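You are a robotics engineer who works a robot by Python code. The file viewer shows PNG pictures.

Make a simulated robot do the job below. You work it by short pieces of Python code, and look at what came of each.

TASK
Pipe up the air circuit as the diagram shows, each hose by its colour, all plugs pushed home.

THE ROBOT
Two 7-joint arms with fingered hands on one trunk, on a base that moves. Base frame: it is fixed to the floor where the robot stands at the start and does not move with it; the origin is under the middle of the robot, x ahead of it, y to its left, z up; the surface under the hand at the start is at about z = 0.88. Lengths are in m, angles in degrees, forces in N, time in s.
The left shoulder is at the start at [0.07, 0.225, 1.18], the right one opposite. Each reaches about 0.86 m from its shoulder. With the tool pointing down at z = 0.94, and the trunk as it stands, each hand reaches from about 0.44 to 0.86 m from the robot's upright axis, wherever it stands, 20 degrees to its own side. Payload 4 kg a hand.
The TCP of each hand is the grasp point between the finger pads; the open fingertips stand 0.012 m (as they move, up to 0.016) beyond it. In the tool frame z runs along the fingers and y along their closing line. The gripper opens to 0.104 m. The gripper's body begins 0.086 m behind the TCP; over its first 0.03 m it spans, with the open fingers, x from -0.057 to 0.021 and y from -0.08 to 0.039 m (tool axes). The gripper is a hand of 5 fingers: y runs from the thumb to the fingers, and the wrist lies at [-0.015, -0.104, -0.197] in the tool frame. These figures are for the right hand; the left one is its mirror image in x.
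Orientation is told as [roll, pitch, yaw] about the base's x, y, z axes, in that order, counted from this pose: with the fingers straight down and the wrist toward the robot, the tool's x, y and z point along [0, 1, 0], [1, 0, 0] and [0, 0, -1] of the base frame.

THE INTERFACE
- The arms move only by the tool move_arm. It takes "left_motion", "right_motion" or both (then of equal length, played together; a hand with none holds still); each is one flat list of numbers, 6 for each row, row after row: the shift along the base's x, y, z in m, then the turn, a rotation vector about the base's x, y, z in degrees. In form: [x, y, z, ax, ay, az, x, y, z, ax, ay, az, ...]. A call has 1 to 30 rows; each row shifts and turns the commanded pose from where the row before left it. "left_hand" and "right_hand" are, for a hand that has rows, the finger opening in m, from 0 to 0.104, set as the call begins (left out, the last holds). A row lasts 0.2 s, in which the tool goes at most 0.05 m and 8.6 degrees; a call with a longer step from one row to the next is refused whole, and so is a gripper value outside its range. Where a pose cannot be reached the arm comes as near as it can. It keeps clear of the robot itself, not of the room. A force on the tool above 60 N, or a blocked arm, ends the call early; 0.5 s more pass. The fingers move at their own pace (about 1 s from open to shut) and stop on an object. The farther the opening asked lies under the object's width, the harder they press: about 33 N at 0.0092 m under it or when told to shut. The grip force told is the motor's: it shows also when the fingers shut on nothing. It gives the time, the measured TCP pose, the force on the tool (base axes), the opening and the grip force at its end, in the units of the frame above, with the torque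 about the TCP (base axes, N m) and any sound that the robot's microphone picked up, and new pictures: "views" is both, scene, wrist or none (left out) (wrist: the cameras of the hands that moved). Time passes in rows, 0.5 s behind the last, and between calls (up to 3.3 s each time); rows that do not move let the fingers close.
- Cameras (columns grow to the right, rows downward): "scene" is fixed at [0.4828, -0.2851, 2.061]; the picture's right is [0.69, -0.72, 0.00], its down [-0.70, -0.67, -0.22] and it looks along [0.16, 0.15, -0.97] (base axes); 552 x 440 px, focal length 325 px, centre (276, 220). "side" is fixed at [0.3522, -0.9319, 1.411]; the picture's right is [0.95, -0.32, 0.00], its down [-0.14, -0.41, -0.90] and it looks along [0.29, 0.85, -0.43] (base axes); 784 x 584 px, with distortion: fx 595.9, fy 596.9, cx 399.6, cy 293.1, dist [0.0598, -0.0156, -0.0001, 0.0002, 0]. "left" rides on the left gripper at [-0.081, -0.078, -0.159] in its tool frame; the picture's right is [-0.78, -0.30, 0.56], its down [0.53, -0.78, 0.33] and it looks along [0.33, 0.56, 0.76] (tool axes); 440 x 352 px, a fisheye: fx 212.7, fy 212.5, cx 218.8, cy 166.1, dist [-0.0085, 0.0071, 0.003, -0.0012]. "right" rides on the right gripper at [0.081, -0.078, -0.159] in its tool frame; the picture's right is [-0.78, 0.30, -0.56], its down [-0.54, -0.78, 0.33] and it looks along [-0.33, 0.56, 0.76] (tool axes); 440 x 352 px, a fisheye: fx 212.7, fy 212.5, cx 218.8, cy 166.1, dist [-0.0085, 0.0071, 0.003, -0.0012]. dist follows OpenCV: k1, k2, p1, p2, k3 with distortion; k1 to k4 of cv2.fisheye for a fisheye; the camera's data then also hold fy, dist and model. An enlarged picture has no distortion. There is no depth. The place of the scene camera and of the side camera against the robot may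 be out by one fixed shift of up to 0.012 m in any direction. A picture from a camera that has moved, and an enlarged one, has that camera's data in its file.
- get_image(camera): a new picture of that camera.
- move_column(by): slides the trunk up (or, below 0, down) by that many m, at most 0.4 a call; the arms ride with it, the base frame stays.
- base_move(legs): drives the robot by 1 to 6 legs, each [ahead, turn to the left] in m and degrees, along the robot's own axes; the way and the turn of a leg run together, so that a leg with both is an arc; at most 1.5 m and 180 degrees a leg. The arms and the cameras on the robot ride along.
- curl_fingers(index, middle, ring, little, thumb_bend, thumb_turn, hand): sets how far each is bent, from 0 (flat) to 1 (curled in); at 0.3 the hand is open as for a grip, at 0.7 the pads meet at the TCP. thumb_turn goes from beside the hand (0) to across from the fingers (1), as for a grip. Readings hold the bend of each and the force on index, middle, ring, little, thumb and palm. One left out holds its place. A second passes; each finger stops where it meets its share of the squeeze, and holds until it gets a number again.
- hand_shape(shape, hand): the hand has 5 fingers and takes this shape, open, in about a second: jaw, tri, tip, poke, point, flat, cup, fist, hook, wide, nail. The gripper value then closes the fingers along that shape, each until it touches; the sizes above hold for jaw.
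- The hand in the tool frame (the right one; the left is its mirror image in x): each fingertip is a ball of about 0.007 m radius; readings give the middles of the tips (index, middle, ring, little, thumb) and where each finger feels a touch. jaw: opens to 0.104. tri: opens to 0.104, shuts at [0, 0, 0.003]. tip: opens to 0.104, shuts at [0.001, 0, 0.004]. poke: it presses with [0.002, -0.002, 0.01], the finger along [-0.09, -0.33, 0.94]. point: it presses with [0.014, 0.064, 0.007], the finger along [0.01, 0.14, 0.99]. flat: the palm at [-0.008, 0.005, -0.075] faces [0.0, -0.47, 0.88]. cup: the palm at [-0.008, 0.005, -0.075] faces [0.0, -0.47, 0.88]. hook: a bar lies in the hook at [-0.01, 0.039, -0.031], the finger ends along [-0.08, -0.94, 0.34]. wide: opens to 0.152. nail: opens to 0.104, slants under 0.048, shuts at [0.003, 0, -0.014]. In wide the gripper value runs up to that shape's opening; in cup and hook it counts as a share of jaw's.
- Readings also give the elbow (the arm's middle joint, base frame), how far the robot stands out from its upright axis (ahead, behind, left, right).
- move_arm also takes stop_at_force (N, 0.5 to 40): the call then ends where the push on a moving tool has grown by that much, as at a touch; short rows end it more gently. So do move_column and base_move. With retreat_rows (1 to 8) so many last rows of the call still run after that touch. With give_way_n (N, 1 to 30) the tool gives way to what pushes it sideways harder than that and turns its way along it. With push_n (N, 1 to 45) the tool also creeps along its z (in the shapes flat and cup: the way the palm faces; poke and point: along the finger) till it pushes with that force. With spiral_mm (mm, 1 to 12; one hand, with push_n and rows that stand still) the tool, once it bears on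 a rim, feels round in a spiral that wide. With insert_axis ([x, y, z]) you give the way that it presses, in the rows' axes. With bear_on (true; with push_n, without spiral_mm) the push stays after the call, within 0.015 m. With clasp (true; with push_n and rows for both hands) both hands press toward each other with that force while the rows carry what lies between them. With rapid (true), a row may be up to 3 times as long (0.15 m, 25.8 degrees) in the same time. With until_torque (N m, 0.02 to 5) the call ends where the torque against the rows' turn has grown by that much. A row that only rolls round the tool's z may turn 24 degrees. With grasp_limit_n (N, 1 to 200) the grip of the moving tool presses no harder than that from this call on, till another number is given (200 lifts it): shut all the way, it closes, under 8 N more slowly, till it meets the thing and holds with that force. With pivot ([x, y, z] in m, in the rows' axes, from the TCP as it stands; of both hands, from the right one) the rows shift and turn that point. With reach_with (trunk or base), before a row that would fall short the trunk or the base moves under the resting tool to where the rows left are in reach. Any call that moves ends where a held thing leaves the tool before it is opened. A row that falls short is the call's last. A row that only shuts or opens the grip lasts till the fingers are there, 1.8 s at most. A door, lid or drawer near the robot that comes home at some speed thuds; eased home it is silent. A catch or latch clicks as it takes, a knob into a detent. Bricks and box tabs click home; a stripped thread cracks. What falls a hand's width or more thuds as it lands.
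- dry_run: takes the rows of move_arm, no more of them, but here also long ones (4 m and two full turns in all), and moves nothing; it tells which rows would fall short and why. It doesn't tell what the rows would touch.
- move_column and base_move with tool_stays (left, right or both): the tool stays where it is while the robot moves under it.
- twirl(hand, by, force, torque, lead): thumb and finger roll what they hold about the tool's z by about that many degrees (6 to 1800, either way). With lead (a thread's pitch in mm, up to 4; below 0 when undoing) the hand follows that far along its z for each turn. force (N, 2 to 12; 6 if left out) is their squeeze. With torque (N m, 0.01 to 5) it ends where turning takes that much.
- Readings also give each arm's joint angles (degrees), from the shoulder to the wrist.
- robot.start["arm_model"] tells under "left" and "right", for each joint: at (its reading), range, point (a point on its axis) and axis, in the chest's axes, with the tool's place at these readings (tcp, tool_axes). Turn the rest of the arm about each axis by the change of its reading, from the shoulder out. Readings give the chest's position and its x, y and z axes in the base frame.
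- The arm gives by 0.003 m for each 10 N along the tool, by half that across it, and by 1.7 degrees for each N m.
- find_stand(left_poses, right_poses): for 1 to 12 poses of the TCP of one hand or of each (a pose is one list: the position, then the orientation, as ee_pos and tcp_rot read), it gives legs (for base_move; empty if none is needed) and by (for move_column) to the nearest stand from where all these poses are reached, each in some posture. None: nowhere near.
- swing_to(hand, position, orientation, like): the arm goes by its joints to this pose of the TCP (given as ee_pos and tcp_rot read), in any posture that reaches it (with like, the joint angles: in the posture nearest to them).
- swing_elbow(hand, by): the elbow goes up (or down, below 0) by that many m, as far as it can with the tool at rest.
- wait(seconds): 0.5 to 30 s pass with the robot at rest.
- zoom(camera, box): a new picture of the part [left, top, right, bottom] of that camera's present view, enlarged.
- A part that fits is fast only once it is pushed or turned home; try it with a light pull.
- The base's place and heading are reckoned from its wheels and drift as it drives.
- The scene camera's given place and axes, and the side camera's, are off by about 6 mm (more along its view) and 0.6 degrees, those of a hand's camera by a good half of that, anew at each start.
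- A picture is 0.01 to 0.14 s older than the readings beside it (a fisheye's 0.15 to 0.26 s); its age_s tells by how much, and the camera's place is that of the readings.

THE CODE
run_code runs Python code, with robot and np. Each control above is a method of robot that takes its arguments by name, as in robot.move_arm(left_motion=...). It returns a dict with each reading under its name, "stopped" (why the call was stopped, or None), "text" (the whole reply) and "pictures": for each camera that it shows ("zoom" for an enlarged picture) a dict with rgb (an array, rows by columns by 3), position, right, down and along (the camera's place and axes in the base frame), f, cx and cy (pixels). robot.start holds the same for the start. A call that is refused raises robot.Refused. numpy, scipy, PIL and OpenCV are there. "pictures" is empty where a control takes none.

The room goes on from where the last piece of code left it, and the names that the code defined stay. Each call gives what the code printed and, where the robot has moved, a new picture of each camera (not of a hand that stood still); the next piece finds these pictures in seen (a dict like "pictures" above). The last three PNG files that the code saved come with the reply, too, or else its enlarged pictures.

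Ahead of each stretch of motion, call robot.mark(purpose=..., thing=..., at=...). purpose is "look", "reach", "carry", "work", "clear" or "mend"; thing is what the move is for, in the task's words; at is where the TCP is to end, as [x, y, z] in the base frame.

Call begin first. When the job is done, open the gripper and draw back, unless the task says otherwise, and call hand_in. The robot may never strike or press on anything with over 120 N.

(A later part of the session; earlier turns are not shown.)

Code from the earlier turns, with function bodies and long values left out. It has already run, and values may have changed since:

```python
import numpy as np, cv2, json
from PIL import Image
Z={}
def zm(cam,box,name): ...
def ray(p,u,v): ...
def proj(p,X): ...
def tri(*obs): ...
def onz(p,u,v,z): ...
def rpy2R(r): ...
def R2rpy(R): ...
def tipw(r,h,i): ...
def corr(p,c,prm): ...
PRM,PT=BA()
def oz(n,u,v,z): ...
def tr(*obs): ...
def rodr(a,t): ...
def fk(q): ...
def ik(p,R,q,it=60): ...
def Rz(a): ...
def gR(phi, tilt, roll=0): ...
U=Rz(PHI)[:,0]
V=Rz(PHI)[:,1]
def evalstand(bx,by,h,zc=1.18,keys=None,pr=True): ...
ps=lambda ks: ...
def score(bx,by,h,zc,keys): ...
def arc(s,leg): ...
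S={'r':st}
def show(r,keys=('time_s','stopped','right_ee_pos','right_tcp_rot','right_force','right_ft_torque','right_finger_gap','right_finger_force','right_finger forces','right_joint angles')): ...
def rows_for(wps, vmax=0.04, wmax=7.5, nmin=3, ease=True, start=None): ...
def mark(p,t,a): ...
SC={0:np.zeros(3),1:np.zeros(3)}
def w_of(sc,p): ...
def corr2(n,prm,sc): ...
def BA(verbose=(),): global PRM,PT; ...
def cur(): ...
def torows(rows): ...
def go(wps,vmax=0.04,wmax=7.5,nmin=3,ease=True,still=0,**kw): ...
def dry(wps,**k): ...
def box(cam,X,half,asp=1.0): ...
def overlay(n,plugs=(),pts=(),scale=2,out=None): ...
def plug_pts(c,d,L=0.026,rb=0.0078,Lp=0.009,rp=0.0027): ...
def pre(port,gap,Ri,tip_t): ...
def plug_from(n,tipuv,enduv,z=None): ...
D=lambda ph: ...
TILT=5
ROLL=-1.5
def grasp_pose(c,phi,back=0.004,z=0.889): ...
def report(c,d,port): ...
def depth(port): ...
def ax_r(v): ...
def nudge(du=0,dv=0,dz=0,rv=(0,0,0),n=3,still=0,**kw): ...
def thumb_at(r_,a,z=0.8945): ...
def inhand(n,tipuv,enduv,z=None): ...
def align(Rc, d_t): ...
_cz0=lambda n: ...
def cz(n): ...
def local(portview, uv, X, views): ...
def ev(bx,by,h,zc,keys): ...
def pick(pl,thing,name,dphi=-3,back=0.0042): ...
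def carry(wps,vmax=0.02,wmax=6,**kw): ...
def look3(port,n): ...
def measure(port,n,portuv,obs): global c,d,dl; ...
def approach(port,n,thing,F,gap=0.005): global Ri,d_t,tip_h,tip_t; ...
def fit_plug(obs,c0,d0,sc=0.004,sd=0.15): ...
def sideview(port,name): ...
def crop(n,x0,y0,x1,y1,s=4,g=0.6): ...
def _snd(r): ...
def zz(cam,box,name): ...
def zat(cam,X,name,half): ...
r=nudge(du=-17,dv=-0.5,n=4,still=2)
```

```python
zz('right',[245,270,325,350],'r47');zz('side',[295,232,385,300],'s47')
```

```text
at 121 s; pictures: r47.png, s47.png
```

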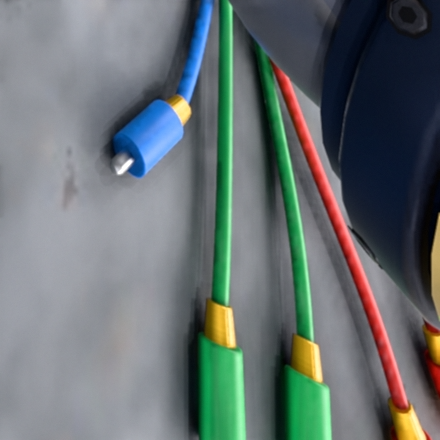

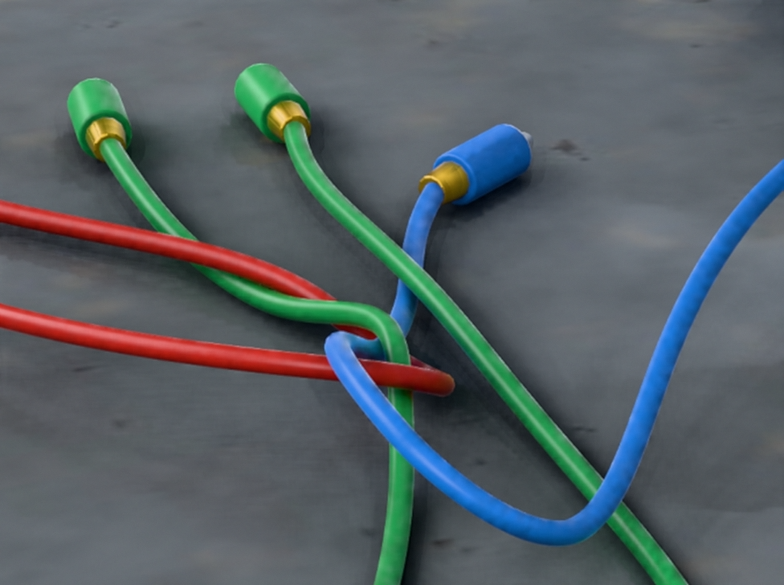

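```python
b1=plug_from('s47',(527,139),(432,187))
b1w=plug_from('r47',(117,169),(184,104))
def release_to(port,thing,nxt,hov,R,unload=0,via=None,opening=0.032):
    pc,Rc=cur()
    mark('clear',thing,pc-0.02*U+[0,0,0.025])
    r=nudge(du=unload,n=1,right_hand=0.028)
    pc,Rc=cur()
    mark('reach',nxt,hov-[0,0,0.028])
    w=[(pc-0.014*U+[0,0,0.024],Rc)]+(via or [])+[(hov,R)]
    return go(w,vmax=0.035,right_hand=opening)
p,R=grasp_pose(b1[0],b1[1]-3)
pc,Rc=cur()
r=release_to('P','blue hose plug in valve port P','blue hose second plug',p+[0,0,0.03],R,unload=3,via=[((pc+p)/2*[1,1,0]+[-0.01,0.005,0.953],gR(25,TILT,ROLL))])
zat('right',b1[0]+[0,0,0.005],'r48',45);zat('side',PT['P']-0.02*U,'s48',24);zat('right',PT['SP'],'r48p',30)
```

```text
plug [0.6573 0.3432 0.8882] phi 38.1 len 0.0425
plug [0.6578 0.3421 0.8882] phi 40.6 len 0.0447
{'time_s': 121.8, 'stopped': None, 'ee_pos': [0.7964, 0.2576, 0.9247], 'tcp_rot': [3.8, -1.6, -91.5], 'force': [-0.4, -0.3, 0.5], 'ft_torque': [0.02, 0.0, -0.03], 'finger_gap': 0.0149, 'finger_force': 0.1, 'finger forces': [0.1, 0.0, 0.1, 0.1, 0.3, 0.0], 'joint angles': [83.7, 66.0, -107.8, 86.3, -98.3, 104.3, -4.5]}
  > right_touch: [-, -, -, -, [0.0019, -0.0066, 0.0012]]
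  > right joints allow a turn about the tool's z of: [180.0, -150.0]
rows 9
{'time_s': 124.2, 'stopped': None, 'ee_pos': [0.6587, 0.3266, 0.9199], 'tcp_rot': [5.1, -1.8, -56.1], 'force': [-0.1, 0.0, -0.7], 'ft_torque': [0.01, 0.0, 0.01], 'finger_gap': 0.0341, 'finger_force': 0.0, 'finger forces': [0.0, 0.0, 0.0, 0.1, 0.0, 0.1], 'joint angles': [84.2, 55.6, -111.4, 113.7, -109.4, 106.4, 0.7]}
  > right joints allow a turn about the tool's z of: [200.0, -90.0]
  world [0.6534 0.3411 0.9199] err mm [-0.6  0.2  0.9]
at 124 s; pictures: scene, right, side, r48.png, s48.png, r48p.png
```

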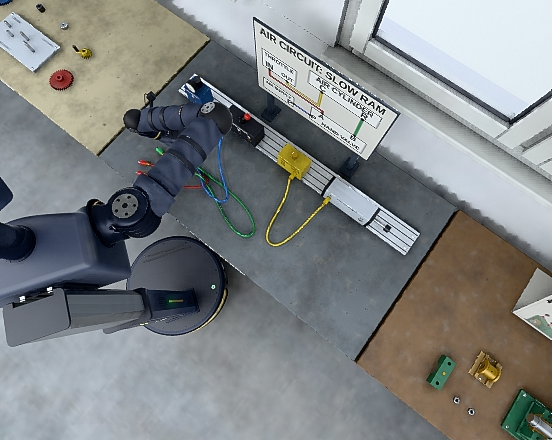

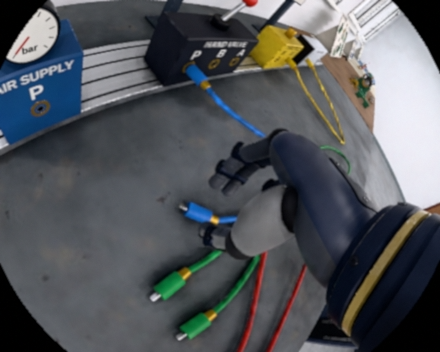

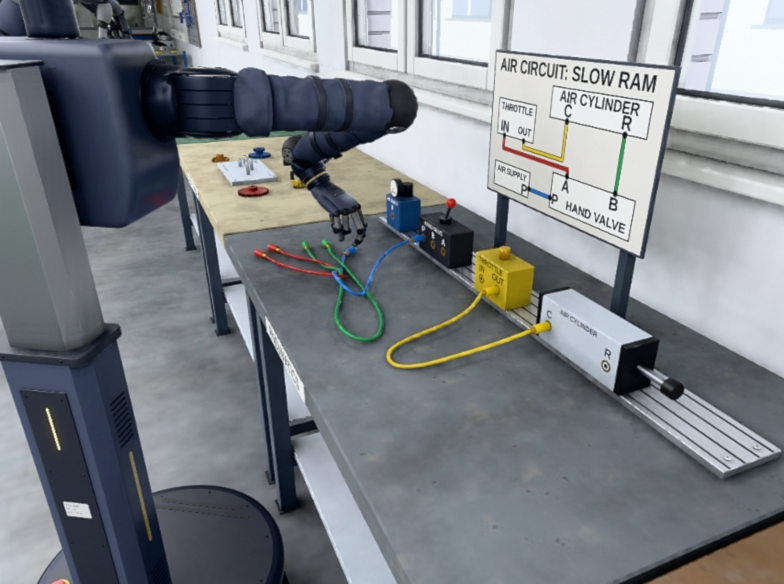

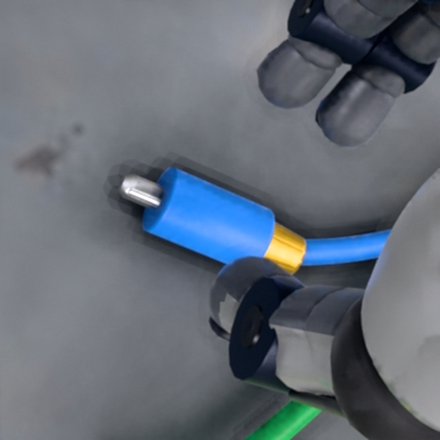

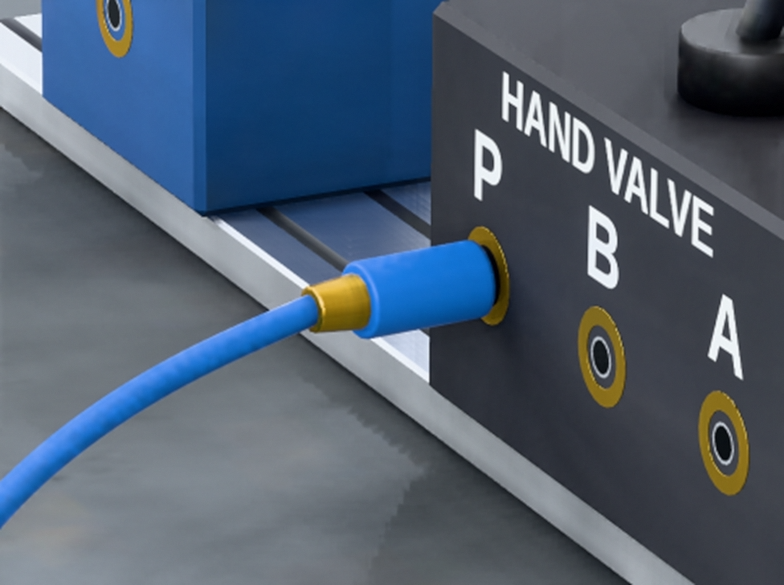

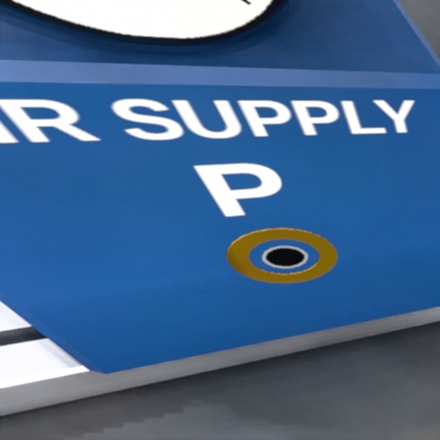

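```python
ims=[]
for k in ('P','OUT','C'):
    p=zat('side',PT[k]-0.017*U,'z'+k,14);ims.append(np.clip((p['rgb']/255.)**0.7*255,0,255).astype(np.uint8))
    print(k,p['f'],proj(cz('z'+k),PT[k]),proj(cz('z'+k),PT[k]-0.001*U),proj(cz('z'+k),PT[k]-0.0365*U))
zat('right',PT['P']-0.012*U,'zPr',22)
Image.fromarray(np.vstack([i[120:460] for i in ims])).save('cmp.png')
```

```text
P 9520.1 [499.1658 267.726 ] [492.9759 268.7316] [271.068  304.7844]
OUT 9520.1 [512.5856 271.5258] [505.3618 273.0361] [245.8031 327.3049]
C 9520.1 [527.6328 254.3144] [519.7936 256.2275] [237.6881 325.0751]
at 124 s; pictures: zC.png, zPr.png, cmp.png
```

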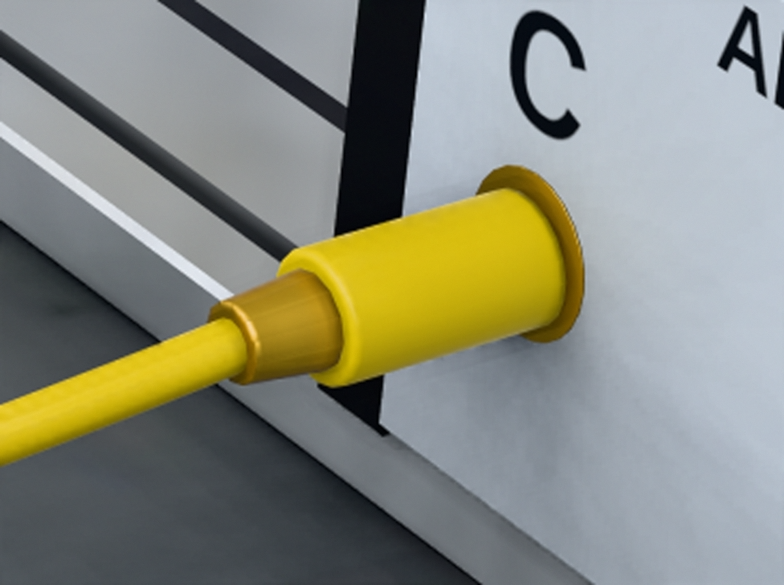

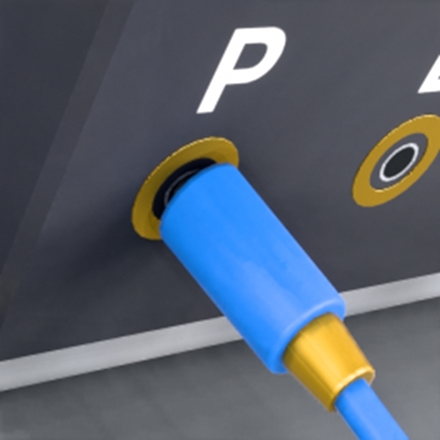

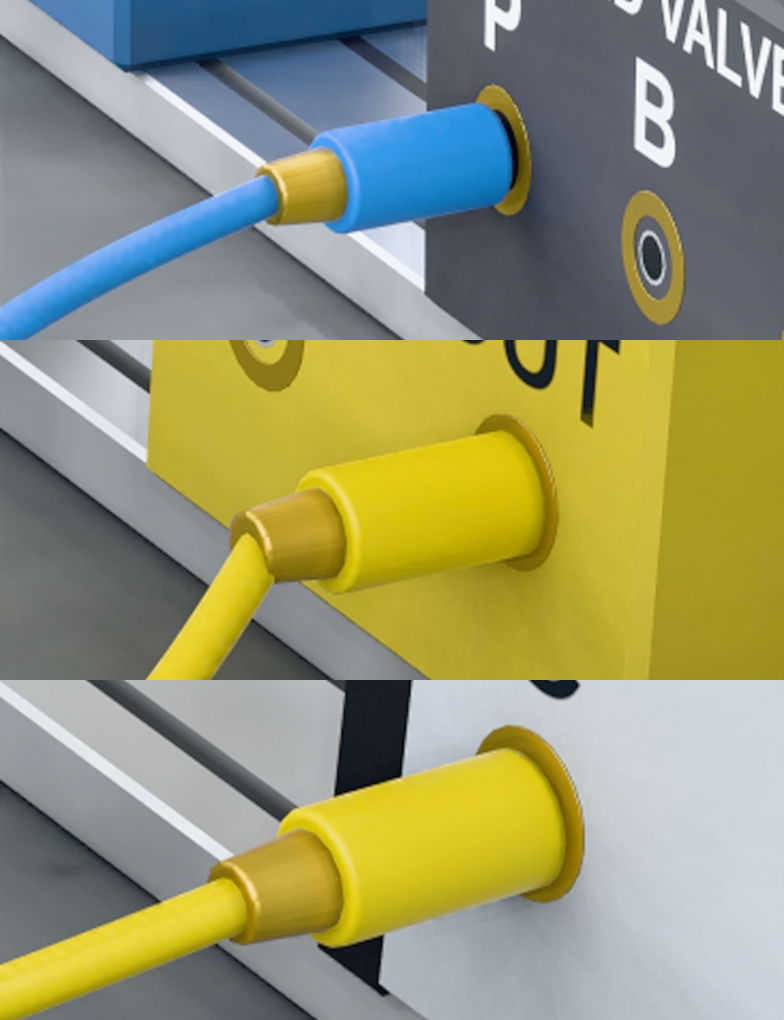

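```python
b1=plug_from('r48',(124,185),(298,256));overlay('r48',[(b1[0],D(b1[1]))],[np.r_[w_of(SC[2],tipw(S['r'],'right',i))[:2],0.888] for i in (0,1,4)])
e=PT['SP']-oz('r48p',285,257,PT['SP'][2]);print('SP offset u,v',e@U*1e3,e@V*1e3)
TILT=4;ROLL=-0.7
pick(b1,'blue hose second plug','r49',dphi=-2)
```

```text
plug [0.656  0.3459 0.8882] phi 40.5 len 0.0443
SP offset u,v 2.7789316413233585 1.5199280162911404
rows 6
{'time_s': 126.1, 'stopped': None, 'ee_pos': [0.6585, 0.3287, 0.8922], 'tcp_rot': [4.2, -0.7, -52.7], 'force': [0.6, -0.5, 2.8], 'ft_torque': [-0.02, -0.01, 0.0], 'finger_gap': 0.033, 'finger_force': 0.1, 'finger forces': [0.0, 2.0, 0.0, 0.0, 0.6, 0.0], 'joint angles': [81.4, 54.8, -112.7, 112.0, -113.1, 102.2, -2.1]}
  > right_touch: [-, [-0.0128, 0.0208, 0.0123], -, -, [-0.0038, -0.0268, 0.0115]]
  > right joints allow a turn about the tool's z of: [200.0, -80.0]
  world [0.6532 0.3432 0.8922] err mm [0.4 0.  1. ]
{'time_s': 127.2, 'stopped': None, 'ee_pos': [0.6586, 0.3283, 0.8927], 'tcp_rot': [4.3, -0.7, -52.5], 'force': [-0.4, 1.3, 1.5], 'ft_torque': [0.03, 0.01, 0.0], 'finger_gap': 0.0113, 'finger_force': 7.0, 'finger forces': [1.1, 1.3, 0.0, 0.0, 1.1, 0.1], 'joint angles': [81.5, 54.9, -112.7, 112.0, -113.0, 102.3, -2.2]}
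  > right_mean force: [0.27, -0.29, 2.19]
  > right_touch: [[0.0087, 0.0071, 0.0052], [-0.0109, 0.0097, 0.0089], -, -, [0.0006, -0.0074, 0.0049]]
  > right joints allow a turn about the tool's z of: [200.0, -80.0]
[[0.0083, 0.0135, 0.0037], [-0.0084, 0.0126, 0.0036], [-0.0247, -0.0068, -0.0542], [-0.0359, -0.0077, -0.0623], [-0.0002, -0.0146, 0.0026]] [0.6533 0.3428 0.8927]
at 127 s; pictures: scene, right, side, r48_o.png, r49.png
```

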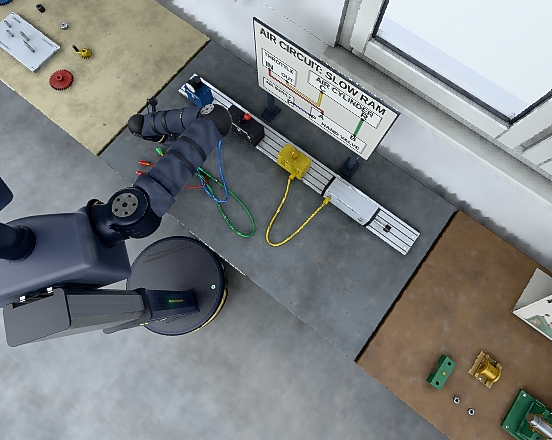

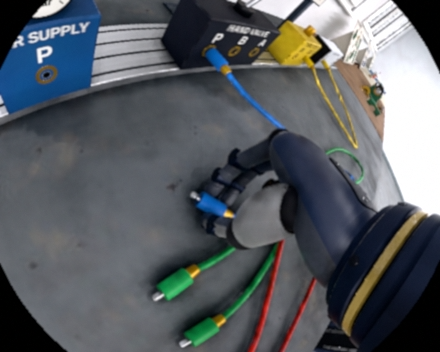

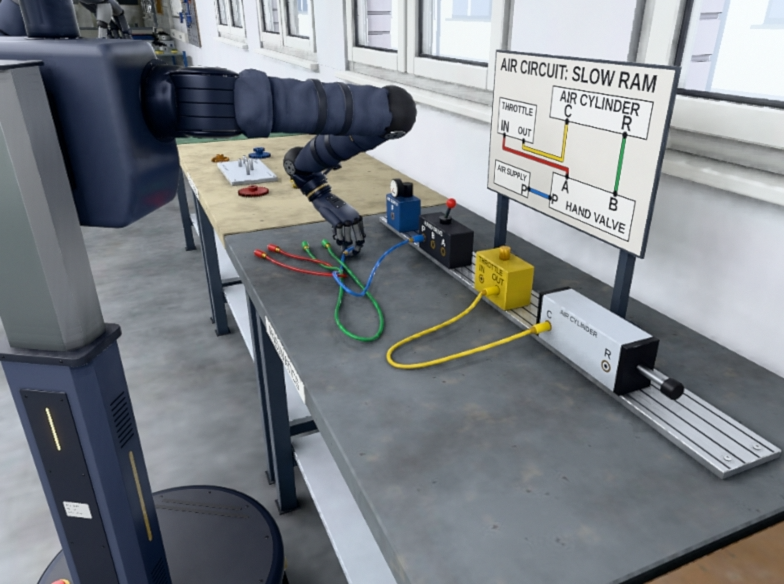

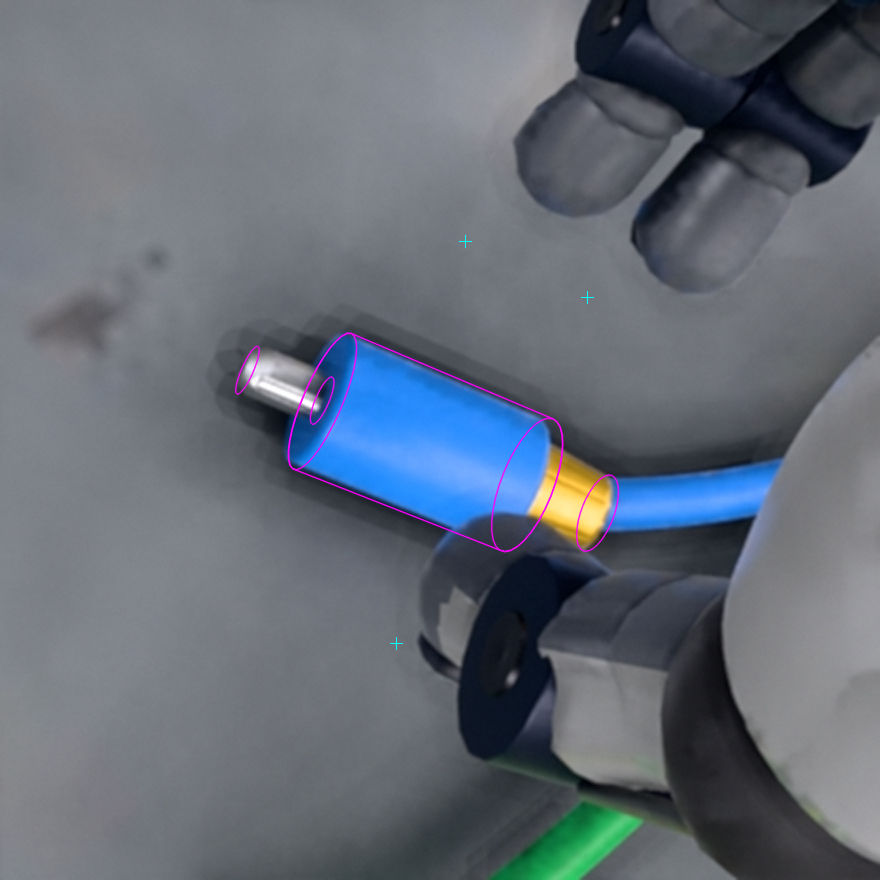

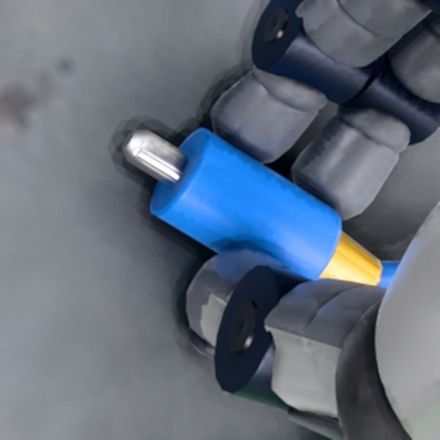

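```python
tip_t,d_t=inhand('r49',(127,143),(375,285));print(tip_t,d_t)
pc,Rc=cur()
mark('carry','blue hose plug to supply port P',pre('SP',0.005,align(Rc,d_t),tip_t))
def carry(wps,vmax=0.02,wmax=6,**kw):
    pc,Rc=cur()
    rows=torows([0,0,0.0005,0,0,0,0,0,0.001,0,0,0,0,0,0.0015,0,0,0]+rows_for(wps,vmax,wmax,start=(pc+[0,0,0.003],Rc)))
    print('rows',len(rows)//6)
    r=show(robot.move_arm(right_motion=rows,**kw));print('  world',cur()[0],'err mm',((cur()[0]-wps[-1][0])*1000).round(1),r['right_fingertips']);return r
r=carry([(pc+[0.008,0.012,0.010],gR(46,TILT,ROLL)),(np.array([0.69,0.415,0.906]),gR(60,TILT,ROLL)),(np.array([0.732,0.495,0.912]),gR(55,TILT,ROLL))],vmax=0.013,still=0) if False else carry([(pc+[0.008,0.012,0.010],gR(46,TILT,ROLL)),(np.array([0.69,0.415,0.906]),gR(60,TILT,ROLL)),(np.array([0.732,0.495,0.912]),gR(55,TILT,ROLL))],vmax=0.013)
zz('right',[172,170,242,240],'r50');zz('side',[245,205,425,340],'s50')
```

```text
plug [0.656  0.3443 0.8882] phi 37.7 len 0.0464
[0.0247 0.0007 0.0064] [0.9971 0.0139 0.0751]
rows 19
{'time_s': 131.9, 'stopped': None, 'ee_pos': [0.7395, 0.4785, 0.9099], 'tcp_rot': [3.5, -0.5, -35.7], 'force': [-0.4, 0.2, 0.1], 'ft_torque': [0.01, 0.03, 0.0], 'finger_gap': 0.0116, 'finger_force': 11.8, 'finger forces': [5.4, 5.1, 0.1, 0.1, 10.3, 0.0], 'joint angles': [85.0, 39.5, -110.8, 80.5, -116.1, 93.4, -35.2]}
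  > right_touch: [[0.0104, 0.007, 0.0044], [-0.0083, 0.0082, 0.0037], -, -, [0.0, -0.008, 0.0042]]
  > right joints allow a turn about the tool's z of: [230.0, -110.0]
  world [0.7314 0.4944 0.9099] err mm [-0.6 -0.6 -2.1] [[0.0084, 0.0117, 0.0042], [-0.0089, 0.0113, 0.0041], [-0.0255, -0.0041, -0.0661], [-0.037, -0.0056, -0.0703], [0.0001, -0.0129, 0.0034]]
at 132 s; pictures: scene, right, side, r50.png, s50.png
```

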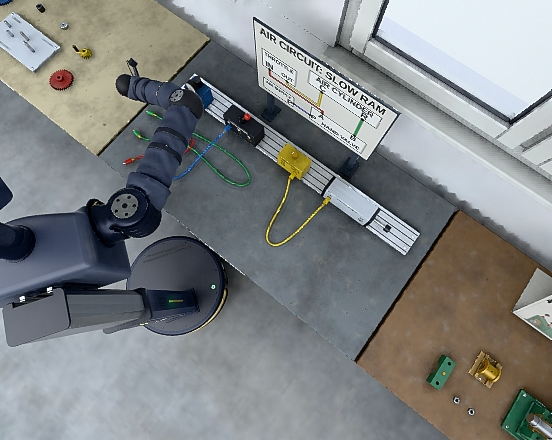

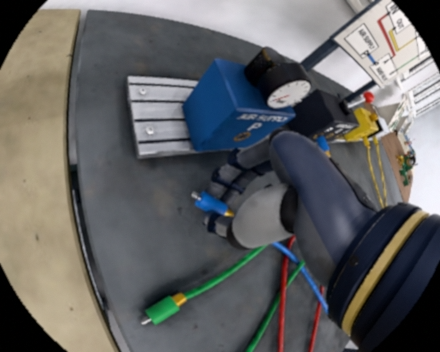

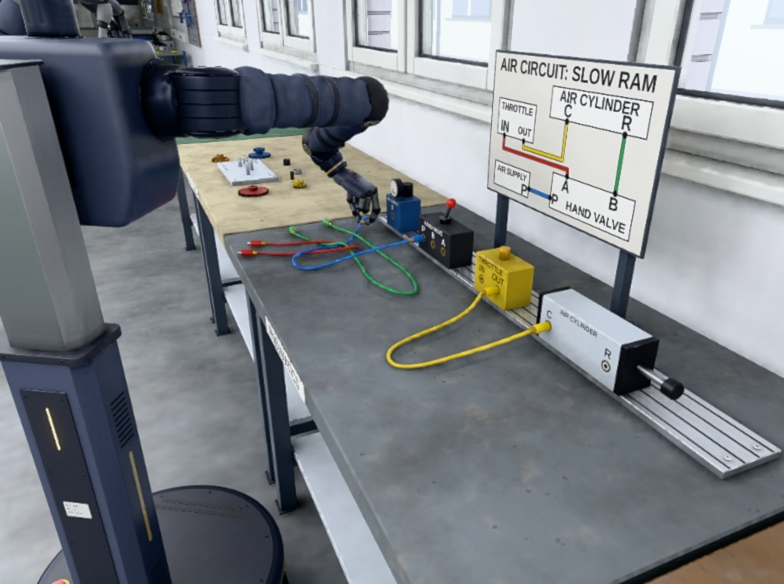

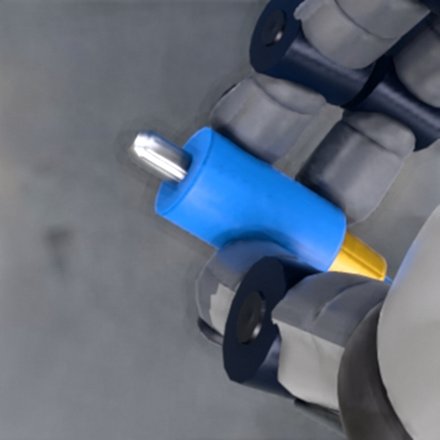

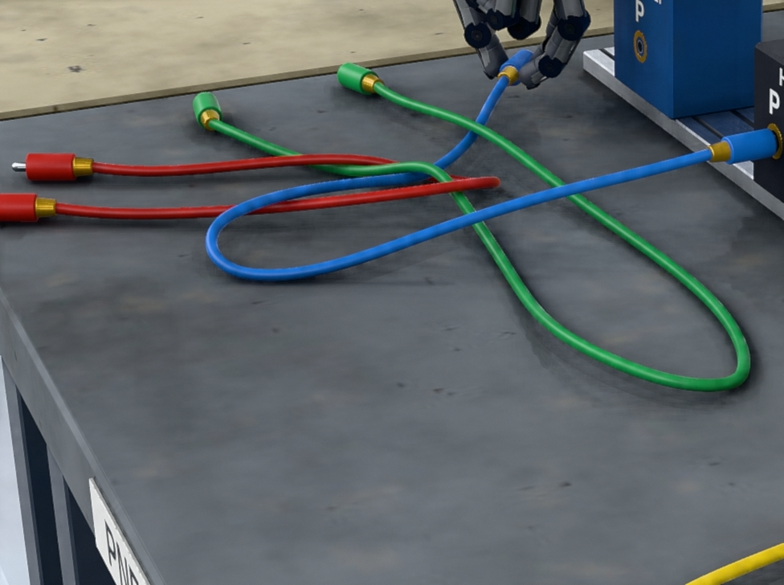

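```python
zat('right',PT['SP']+[0,0.015,0.02],'r50p',40)
pc,Rc=cur();Ri=align(Rc,d_t);print(R2rpy(Ri))
tgt=pre('SP',0.03,Ri,tip_t)-0.002*U-0.002*V
r=go([(np.array([0.735,0.476,0.924]),gR(33,TILT,ROLL)),(tgt,Ri)],vmax=0.015,wmax=7)
print(r['right_fingertips'])
zz('right',[172,170,242,240],'r51');zat('right',PT['SP']+[0,0.04,0.045],'r51p',40);zat('side',PT['SP']-0.035*U,'s51',22)
```

```text
[  4.3026  -0.5112 -83.5513]
rows 9
{'time_s': 134.2, 'stopped': None, 'ee_pos': [0.7483, 0.4344, 0.929], 'tcp_rot': [4.4, -0.6, -84.7], 'force': [-0.2, -0.1, -0.9], 'ft_torque': [0.02, -0.02, 0.01], 'finger_gap': 0.0116, 'finger_force': 12.4, 'finger forces': [5.5, 4.9, 0.0, 0.0, 10.3, 0.0], 'joint angles': [85.0, 37.7, -107.7, 64.3, -93.1, 106.4, -6.2]}
  > right_touch: [[0.009, 0.0073, 0.0048], [-0.0091, 0.0066, 0.0043], -, -, [0.0005, -0.0078, 0.0037]]
  > right joints allow a turn about the tool's z of: [180.0, -160.0]
  world [0.741  0.4505 0.929 ] err mm [-0.9  0.1  1. ]
[[0.0084, 0.0117, 0.0042], [-0.0089, 0.0113, 0.0041], [-0.0255, -0.0041, -0.0661], [-0.037, -0.0056, -0.0703], [0.0001, -0.0129, 0.0034]]
at 134 s; pictures: scene, right, side, r51.png, r51p.png, s51.png
```

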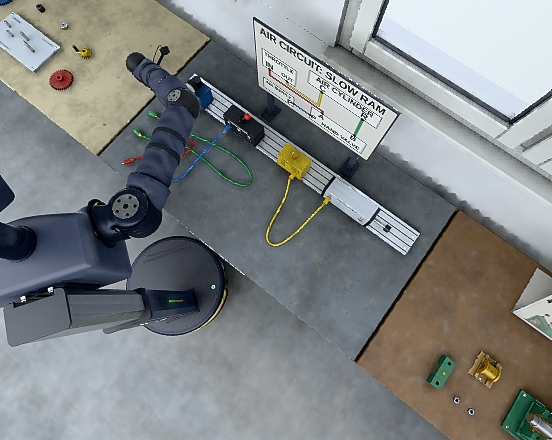

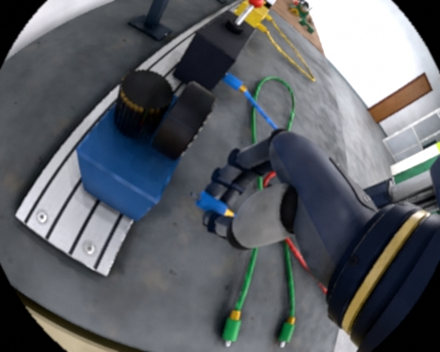

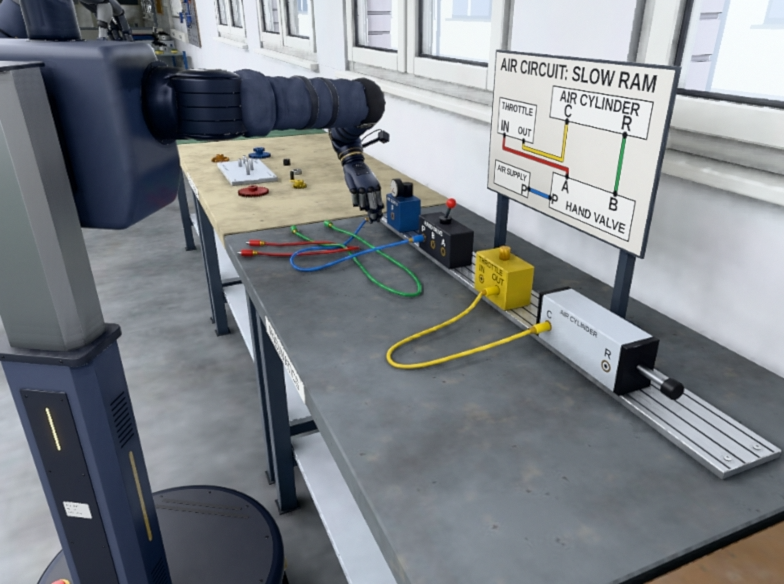

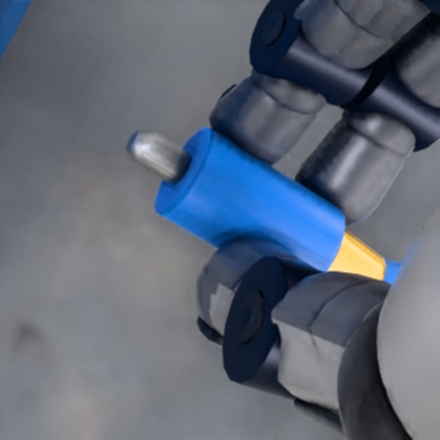

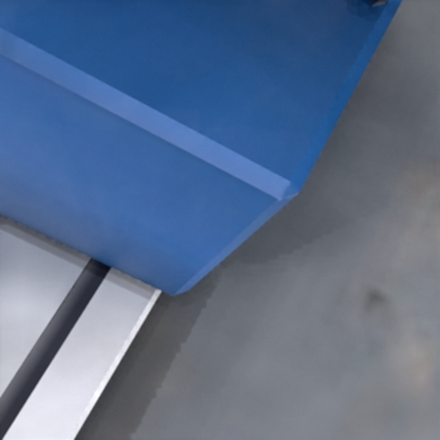

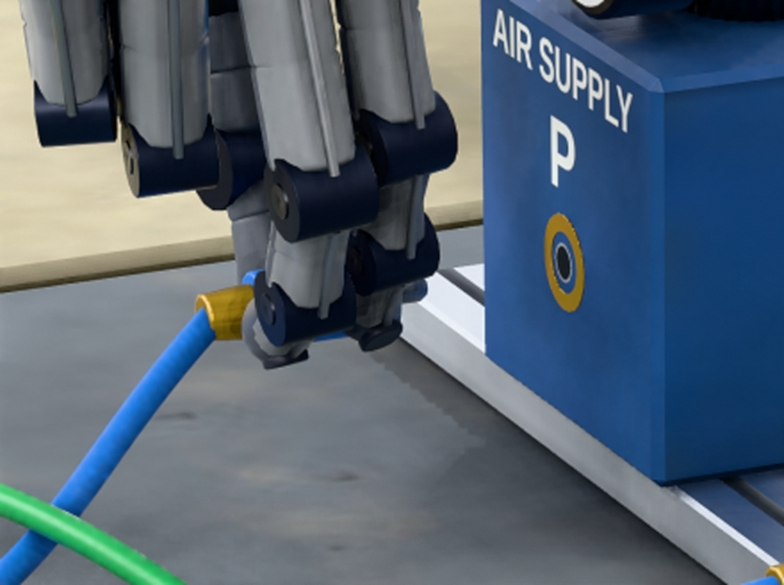

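```python
Image.fromarray(cv2.resize(Z['r50p']['rgb'],None,fx=2,fy=2,interpolation=cv2.INTER_CUBIC)).save('r50p2.png')
print(proj(cz('s51'),PT['SP']))
```

```text
[561.9899 262.8692]
at 134 s; pictures: r50p2.png
```

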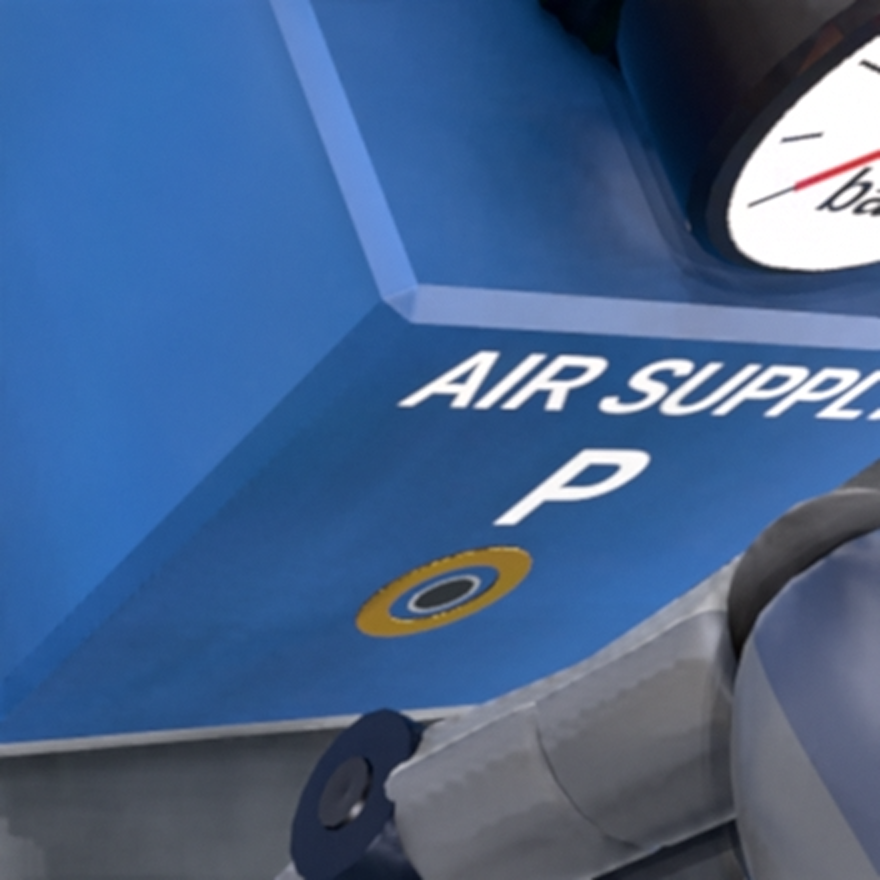

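```python
def onface(n,u,v,X):
    o,d=ray(cz(n),u,v);return o+d*((X-o)@U)/(d@U)
local('r50p',(222,297),PT['SP'],[])
K=onface('r50p',206.5,161,PT['SP']);print('front corner rel port',(K-PT['SP'])@V,K[2]-PT['SP'][2])
F=oz('r50p',208.5,142.5,K[2]+0.002);print('top corner',(F-PT['SP'])@U,(F-PT['SP'])@V,F[2])
dl=local('r51p',(292,181),F,['r51'])
pc,Rc=cur();d0=Rc@d_t
obs=[('r51','ax',130,146,0.022),('r51','ax',181,167,0.013),('r51','sil',215,130),('r51','sil',338,207),('r51','sil',165,219),('r51','sil',212,245),
('s51','ax',204,317,-0.0235),('s51','ax',425,289,0.022),('s51','low',320,340,0.0078)]
c,d=fit_plug(obs,pc+dl+Rc@tip_t-0.022*d0,d0,sc=0.003,sd=0.08);report(c,d,'SP')
overlay('r51',[(c,d)]);overlay('s51',[(c,d)],[PT['SP']],scale=2)
```

```text
hand offset (u,v) mm [0.8 3.2]
front corner rel port 0.03990099070480164 0.04549299838983578
top corner 0.0018955680731573487 0.04024505429876429 0.9710286340979704
hand offset (u,v) mm [1.3 4.6]
res [ 1.  -0.1 -0.8  0.2  0.1 -0.2  0.7 -2.   0.8 -0.7  0.7 -0.2 -0.3 -1.4
 -0.9 -1.6 -0.5  0.4  0.6  0.5  0.2  0.8 -1.3] side u shift -0.7
tip-port (u,v,z) mm [-28.5   1.7  -1.5] heading 4.5 pitch up -0.5 tool tip [ 0.0289 -0.0029  0.0092] tool d [0.9957 0.0325 0.0862]
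at 134 s; pictures: r51_o.png, s51_o.png
```

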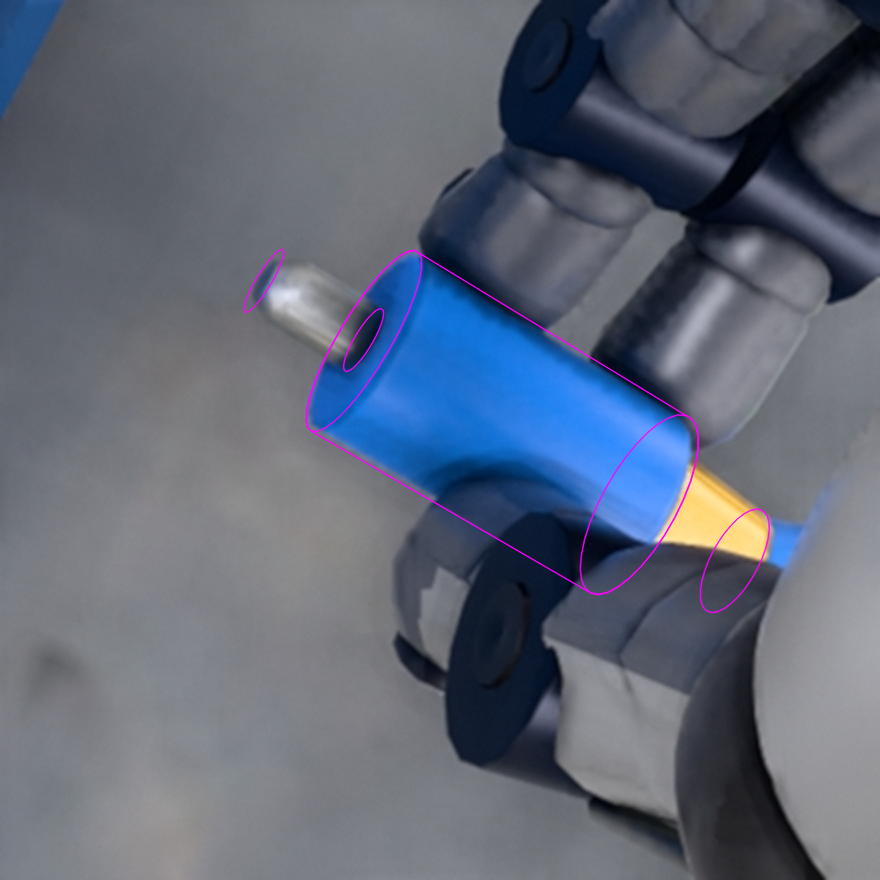

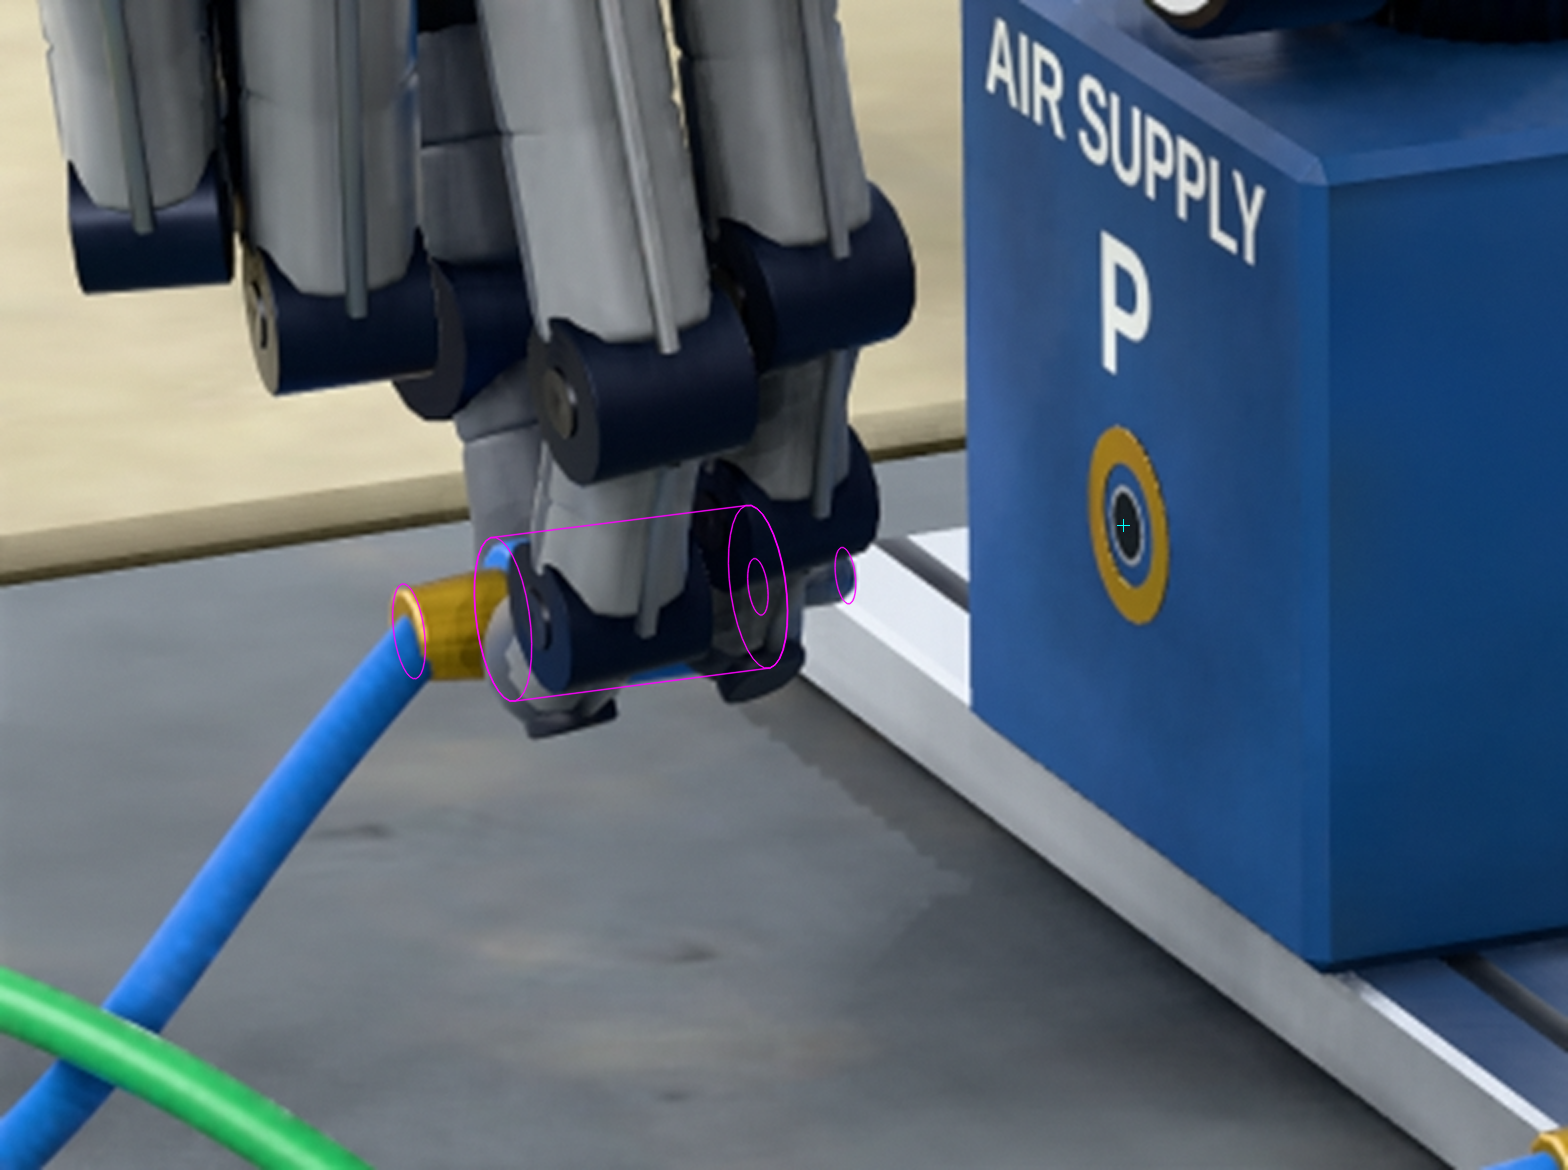

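```python
def enter(port,thing,n,extra=np.zeros(3),dyaw=0):
    global tip_t,d_t,Ri
    pc,Rc=cur();tip_t=Rc.T@(c+0.022*d+extra-pc);d_t=Rc.T@d;Ri=Rz(dyaw)@Rc
    mark('work',thing,pre(port,-0.009,Ri,tip_t))
    g=-(pc+Rc@tip_t-PT[port])@U
    r=go([(pre(port,(g+0.007)/2,Ri,tip_t),Ri),(pre(port,0.007,Ri,tip_t),Ri)],vmax=0.015);depth(port)
    r=go([(pre(port,0.003,Ri,tip_t),Ri),(pre(port,-0.011,Ri,tip_t),Ri)],vmax=0.004,stop_at_force=6);depth(port)
    print(r['right_fingertips'])
    sideview(port,'s'+n);zz('right',[172,170,242,240],'r'+n)
enter('SP','blue hose plug into supply port P','52',extra=0.0003*V)
```

```text
rows 4
{'time_s': 135.6, 'stopped': None, 'ee_pos': [0.7716, 0.4342, 0.9303], 'tcp_rot': [4.4, -0.6, -84.6], 'force': [-0.9, -0.4, 0.3], 'ft_torque': [0.01, 0.0, 0.04], 'finger_gap': 0.0119, 'finger_force': 11.6, 'finger forces': [5.6, 5.1, 0.0, 0.0, 10.4, 0.0], 'joint angles': [85.0, 37.2, -108.0, 59.6, -94.1, 105.9, -10.7]}
  > right_touch: [[0.0085, 0.0069, 0.0041], [-0.0095, 0.0061, 0.0037], -, -, [-0.0002, -0.0078, 0.0047]]
  > right joints allow a turn about the tool's z of: [180.0, -160.0]
  world [0.7643 0.4507 0.9303] err mm [ 1.7  0.1 -0.2]
tip-port (u,v,z) mm [-5.3 -0.  -0.2]
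rows 7
{'time_s': 137.6, 'stopped': "stopped in row 7 (right hand): the force on the tool changed by as much as was asked; the commanded pose now lies on the row's line, as far along as the tool got", 'ee_pos': [0.7836, 0.4365, 0.9303], 'tcp_rot': [4.1, -0.7, -84.9], 'force': [-0.9, 0.2, -0.5], 'ft_torque': [0.01, 0.05, 0.02], 'finger_gap': 0.012, 'finger_force': 12.1, 'finger forces': [4.5, 5.0, 0.1, 0.0, 9.8, 0.0], 'joint angles': [84.7, 36.3, -108.1, 55.8, -94.3, 105.8, -13.4]}
  > right_touch: [[0.0067, 0.0072, 0.0048], [-0.0089, 0.0074, 0.0042], -, -, [0.0004, -0.008, 0.0042]]
  > right joints allow a turn about the tool's z of: [180.0, -160.0]
  > stopped in row 7 (right hand): the force on the tool changed by as much as was asked; the commanded pose now lies on the row's line, as far along as the tool got
  world [0.7763 0.4533 0.9303] err mm [-4.2  0.9 -0.2]
tip-port (u,v,z) mm [ 6.9  1.1 -0.4]
[[0.0072, 0.0106, 0.0025], [-0.0086, 0.0107, 0.0027], [-0.0255, -0.0041, -0.0661], [-0.037, -0.0056, -0.0703], [0.0001, -0.0129, 0.0034]]
at 138 s; pictures: scene, right, side, s52.png, s52_o.png, r52.png
```

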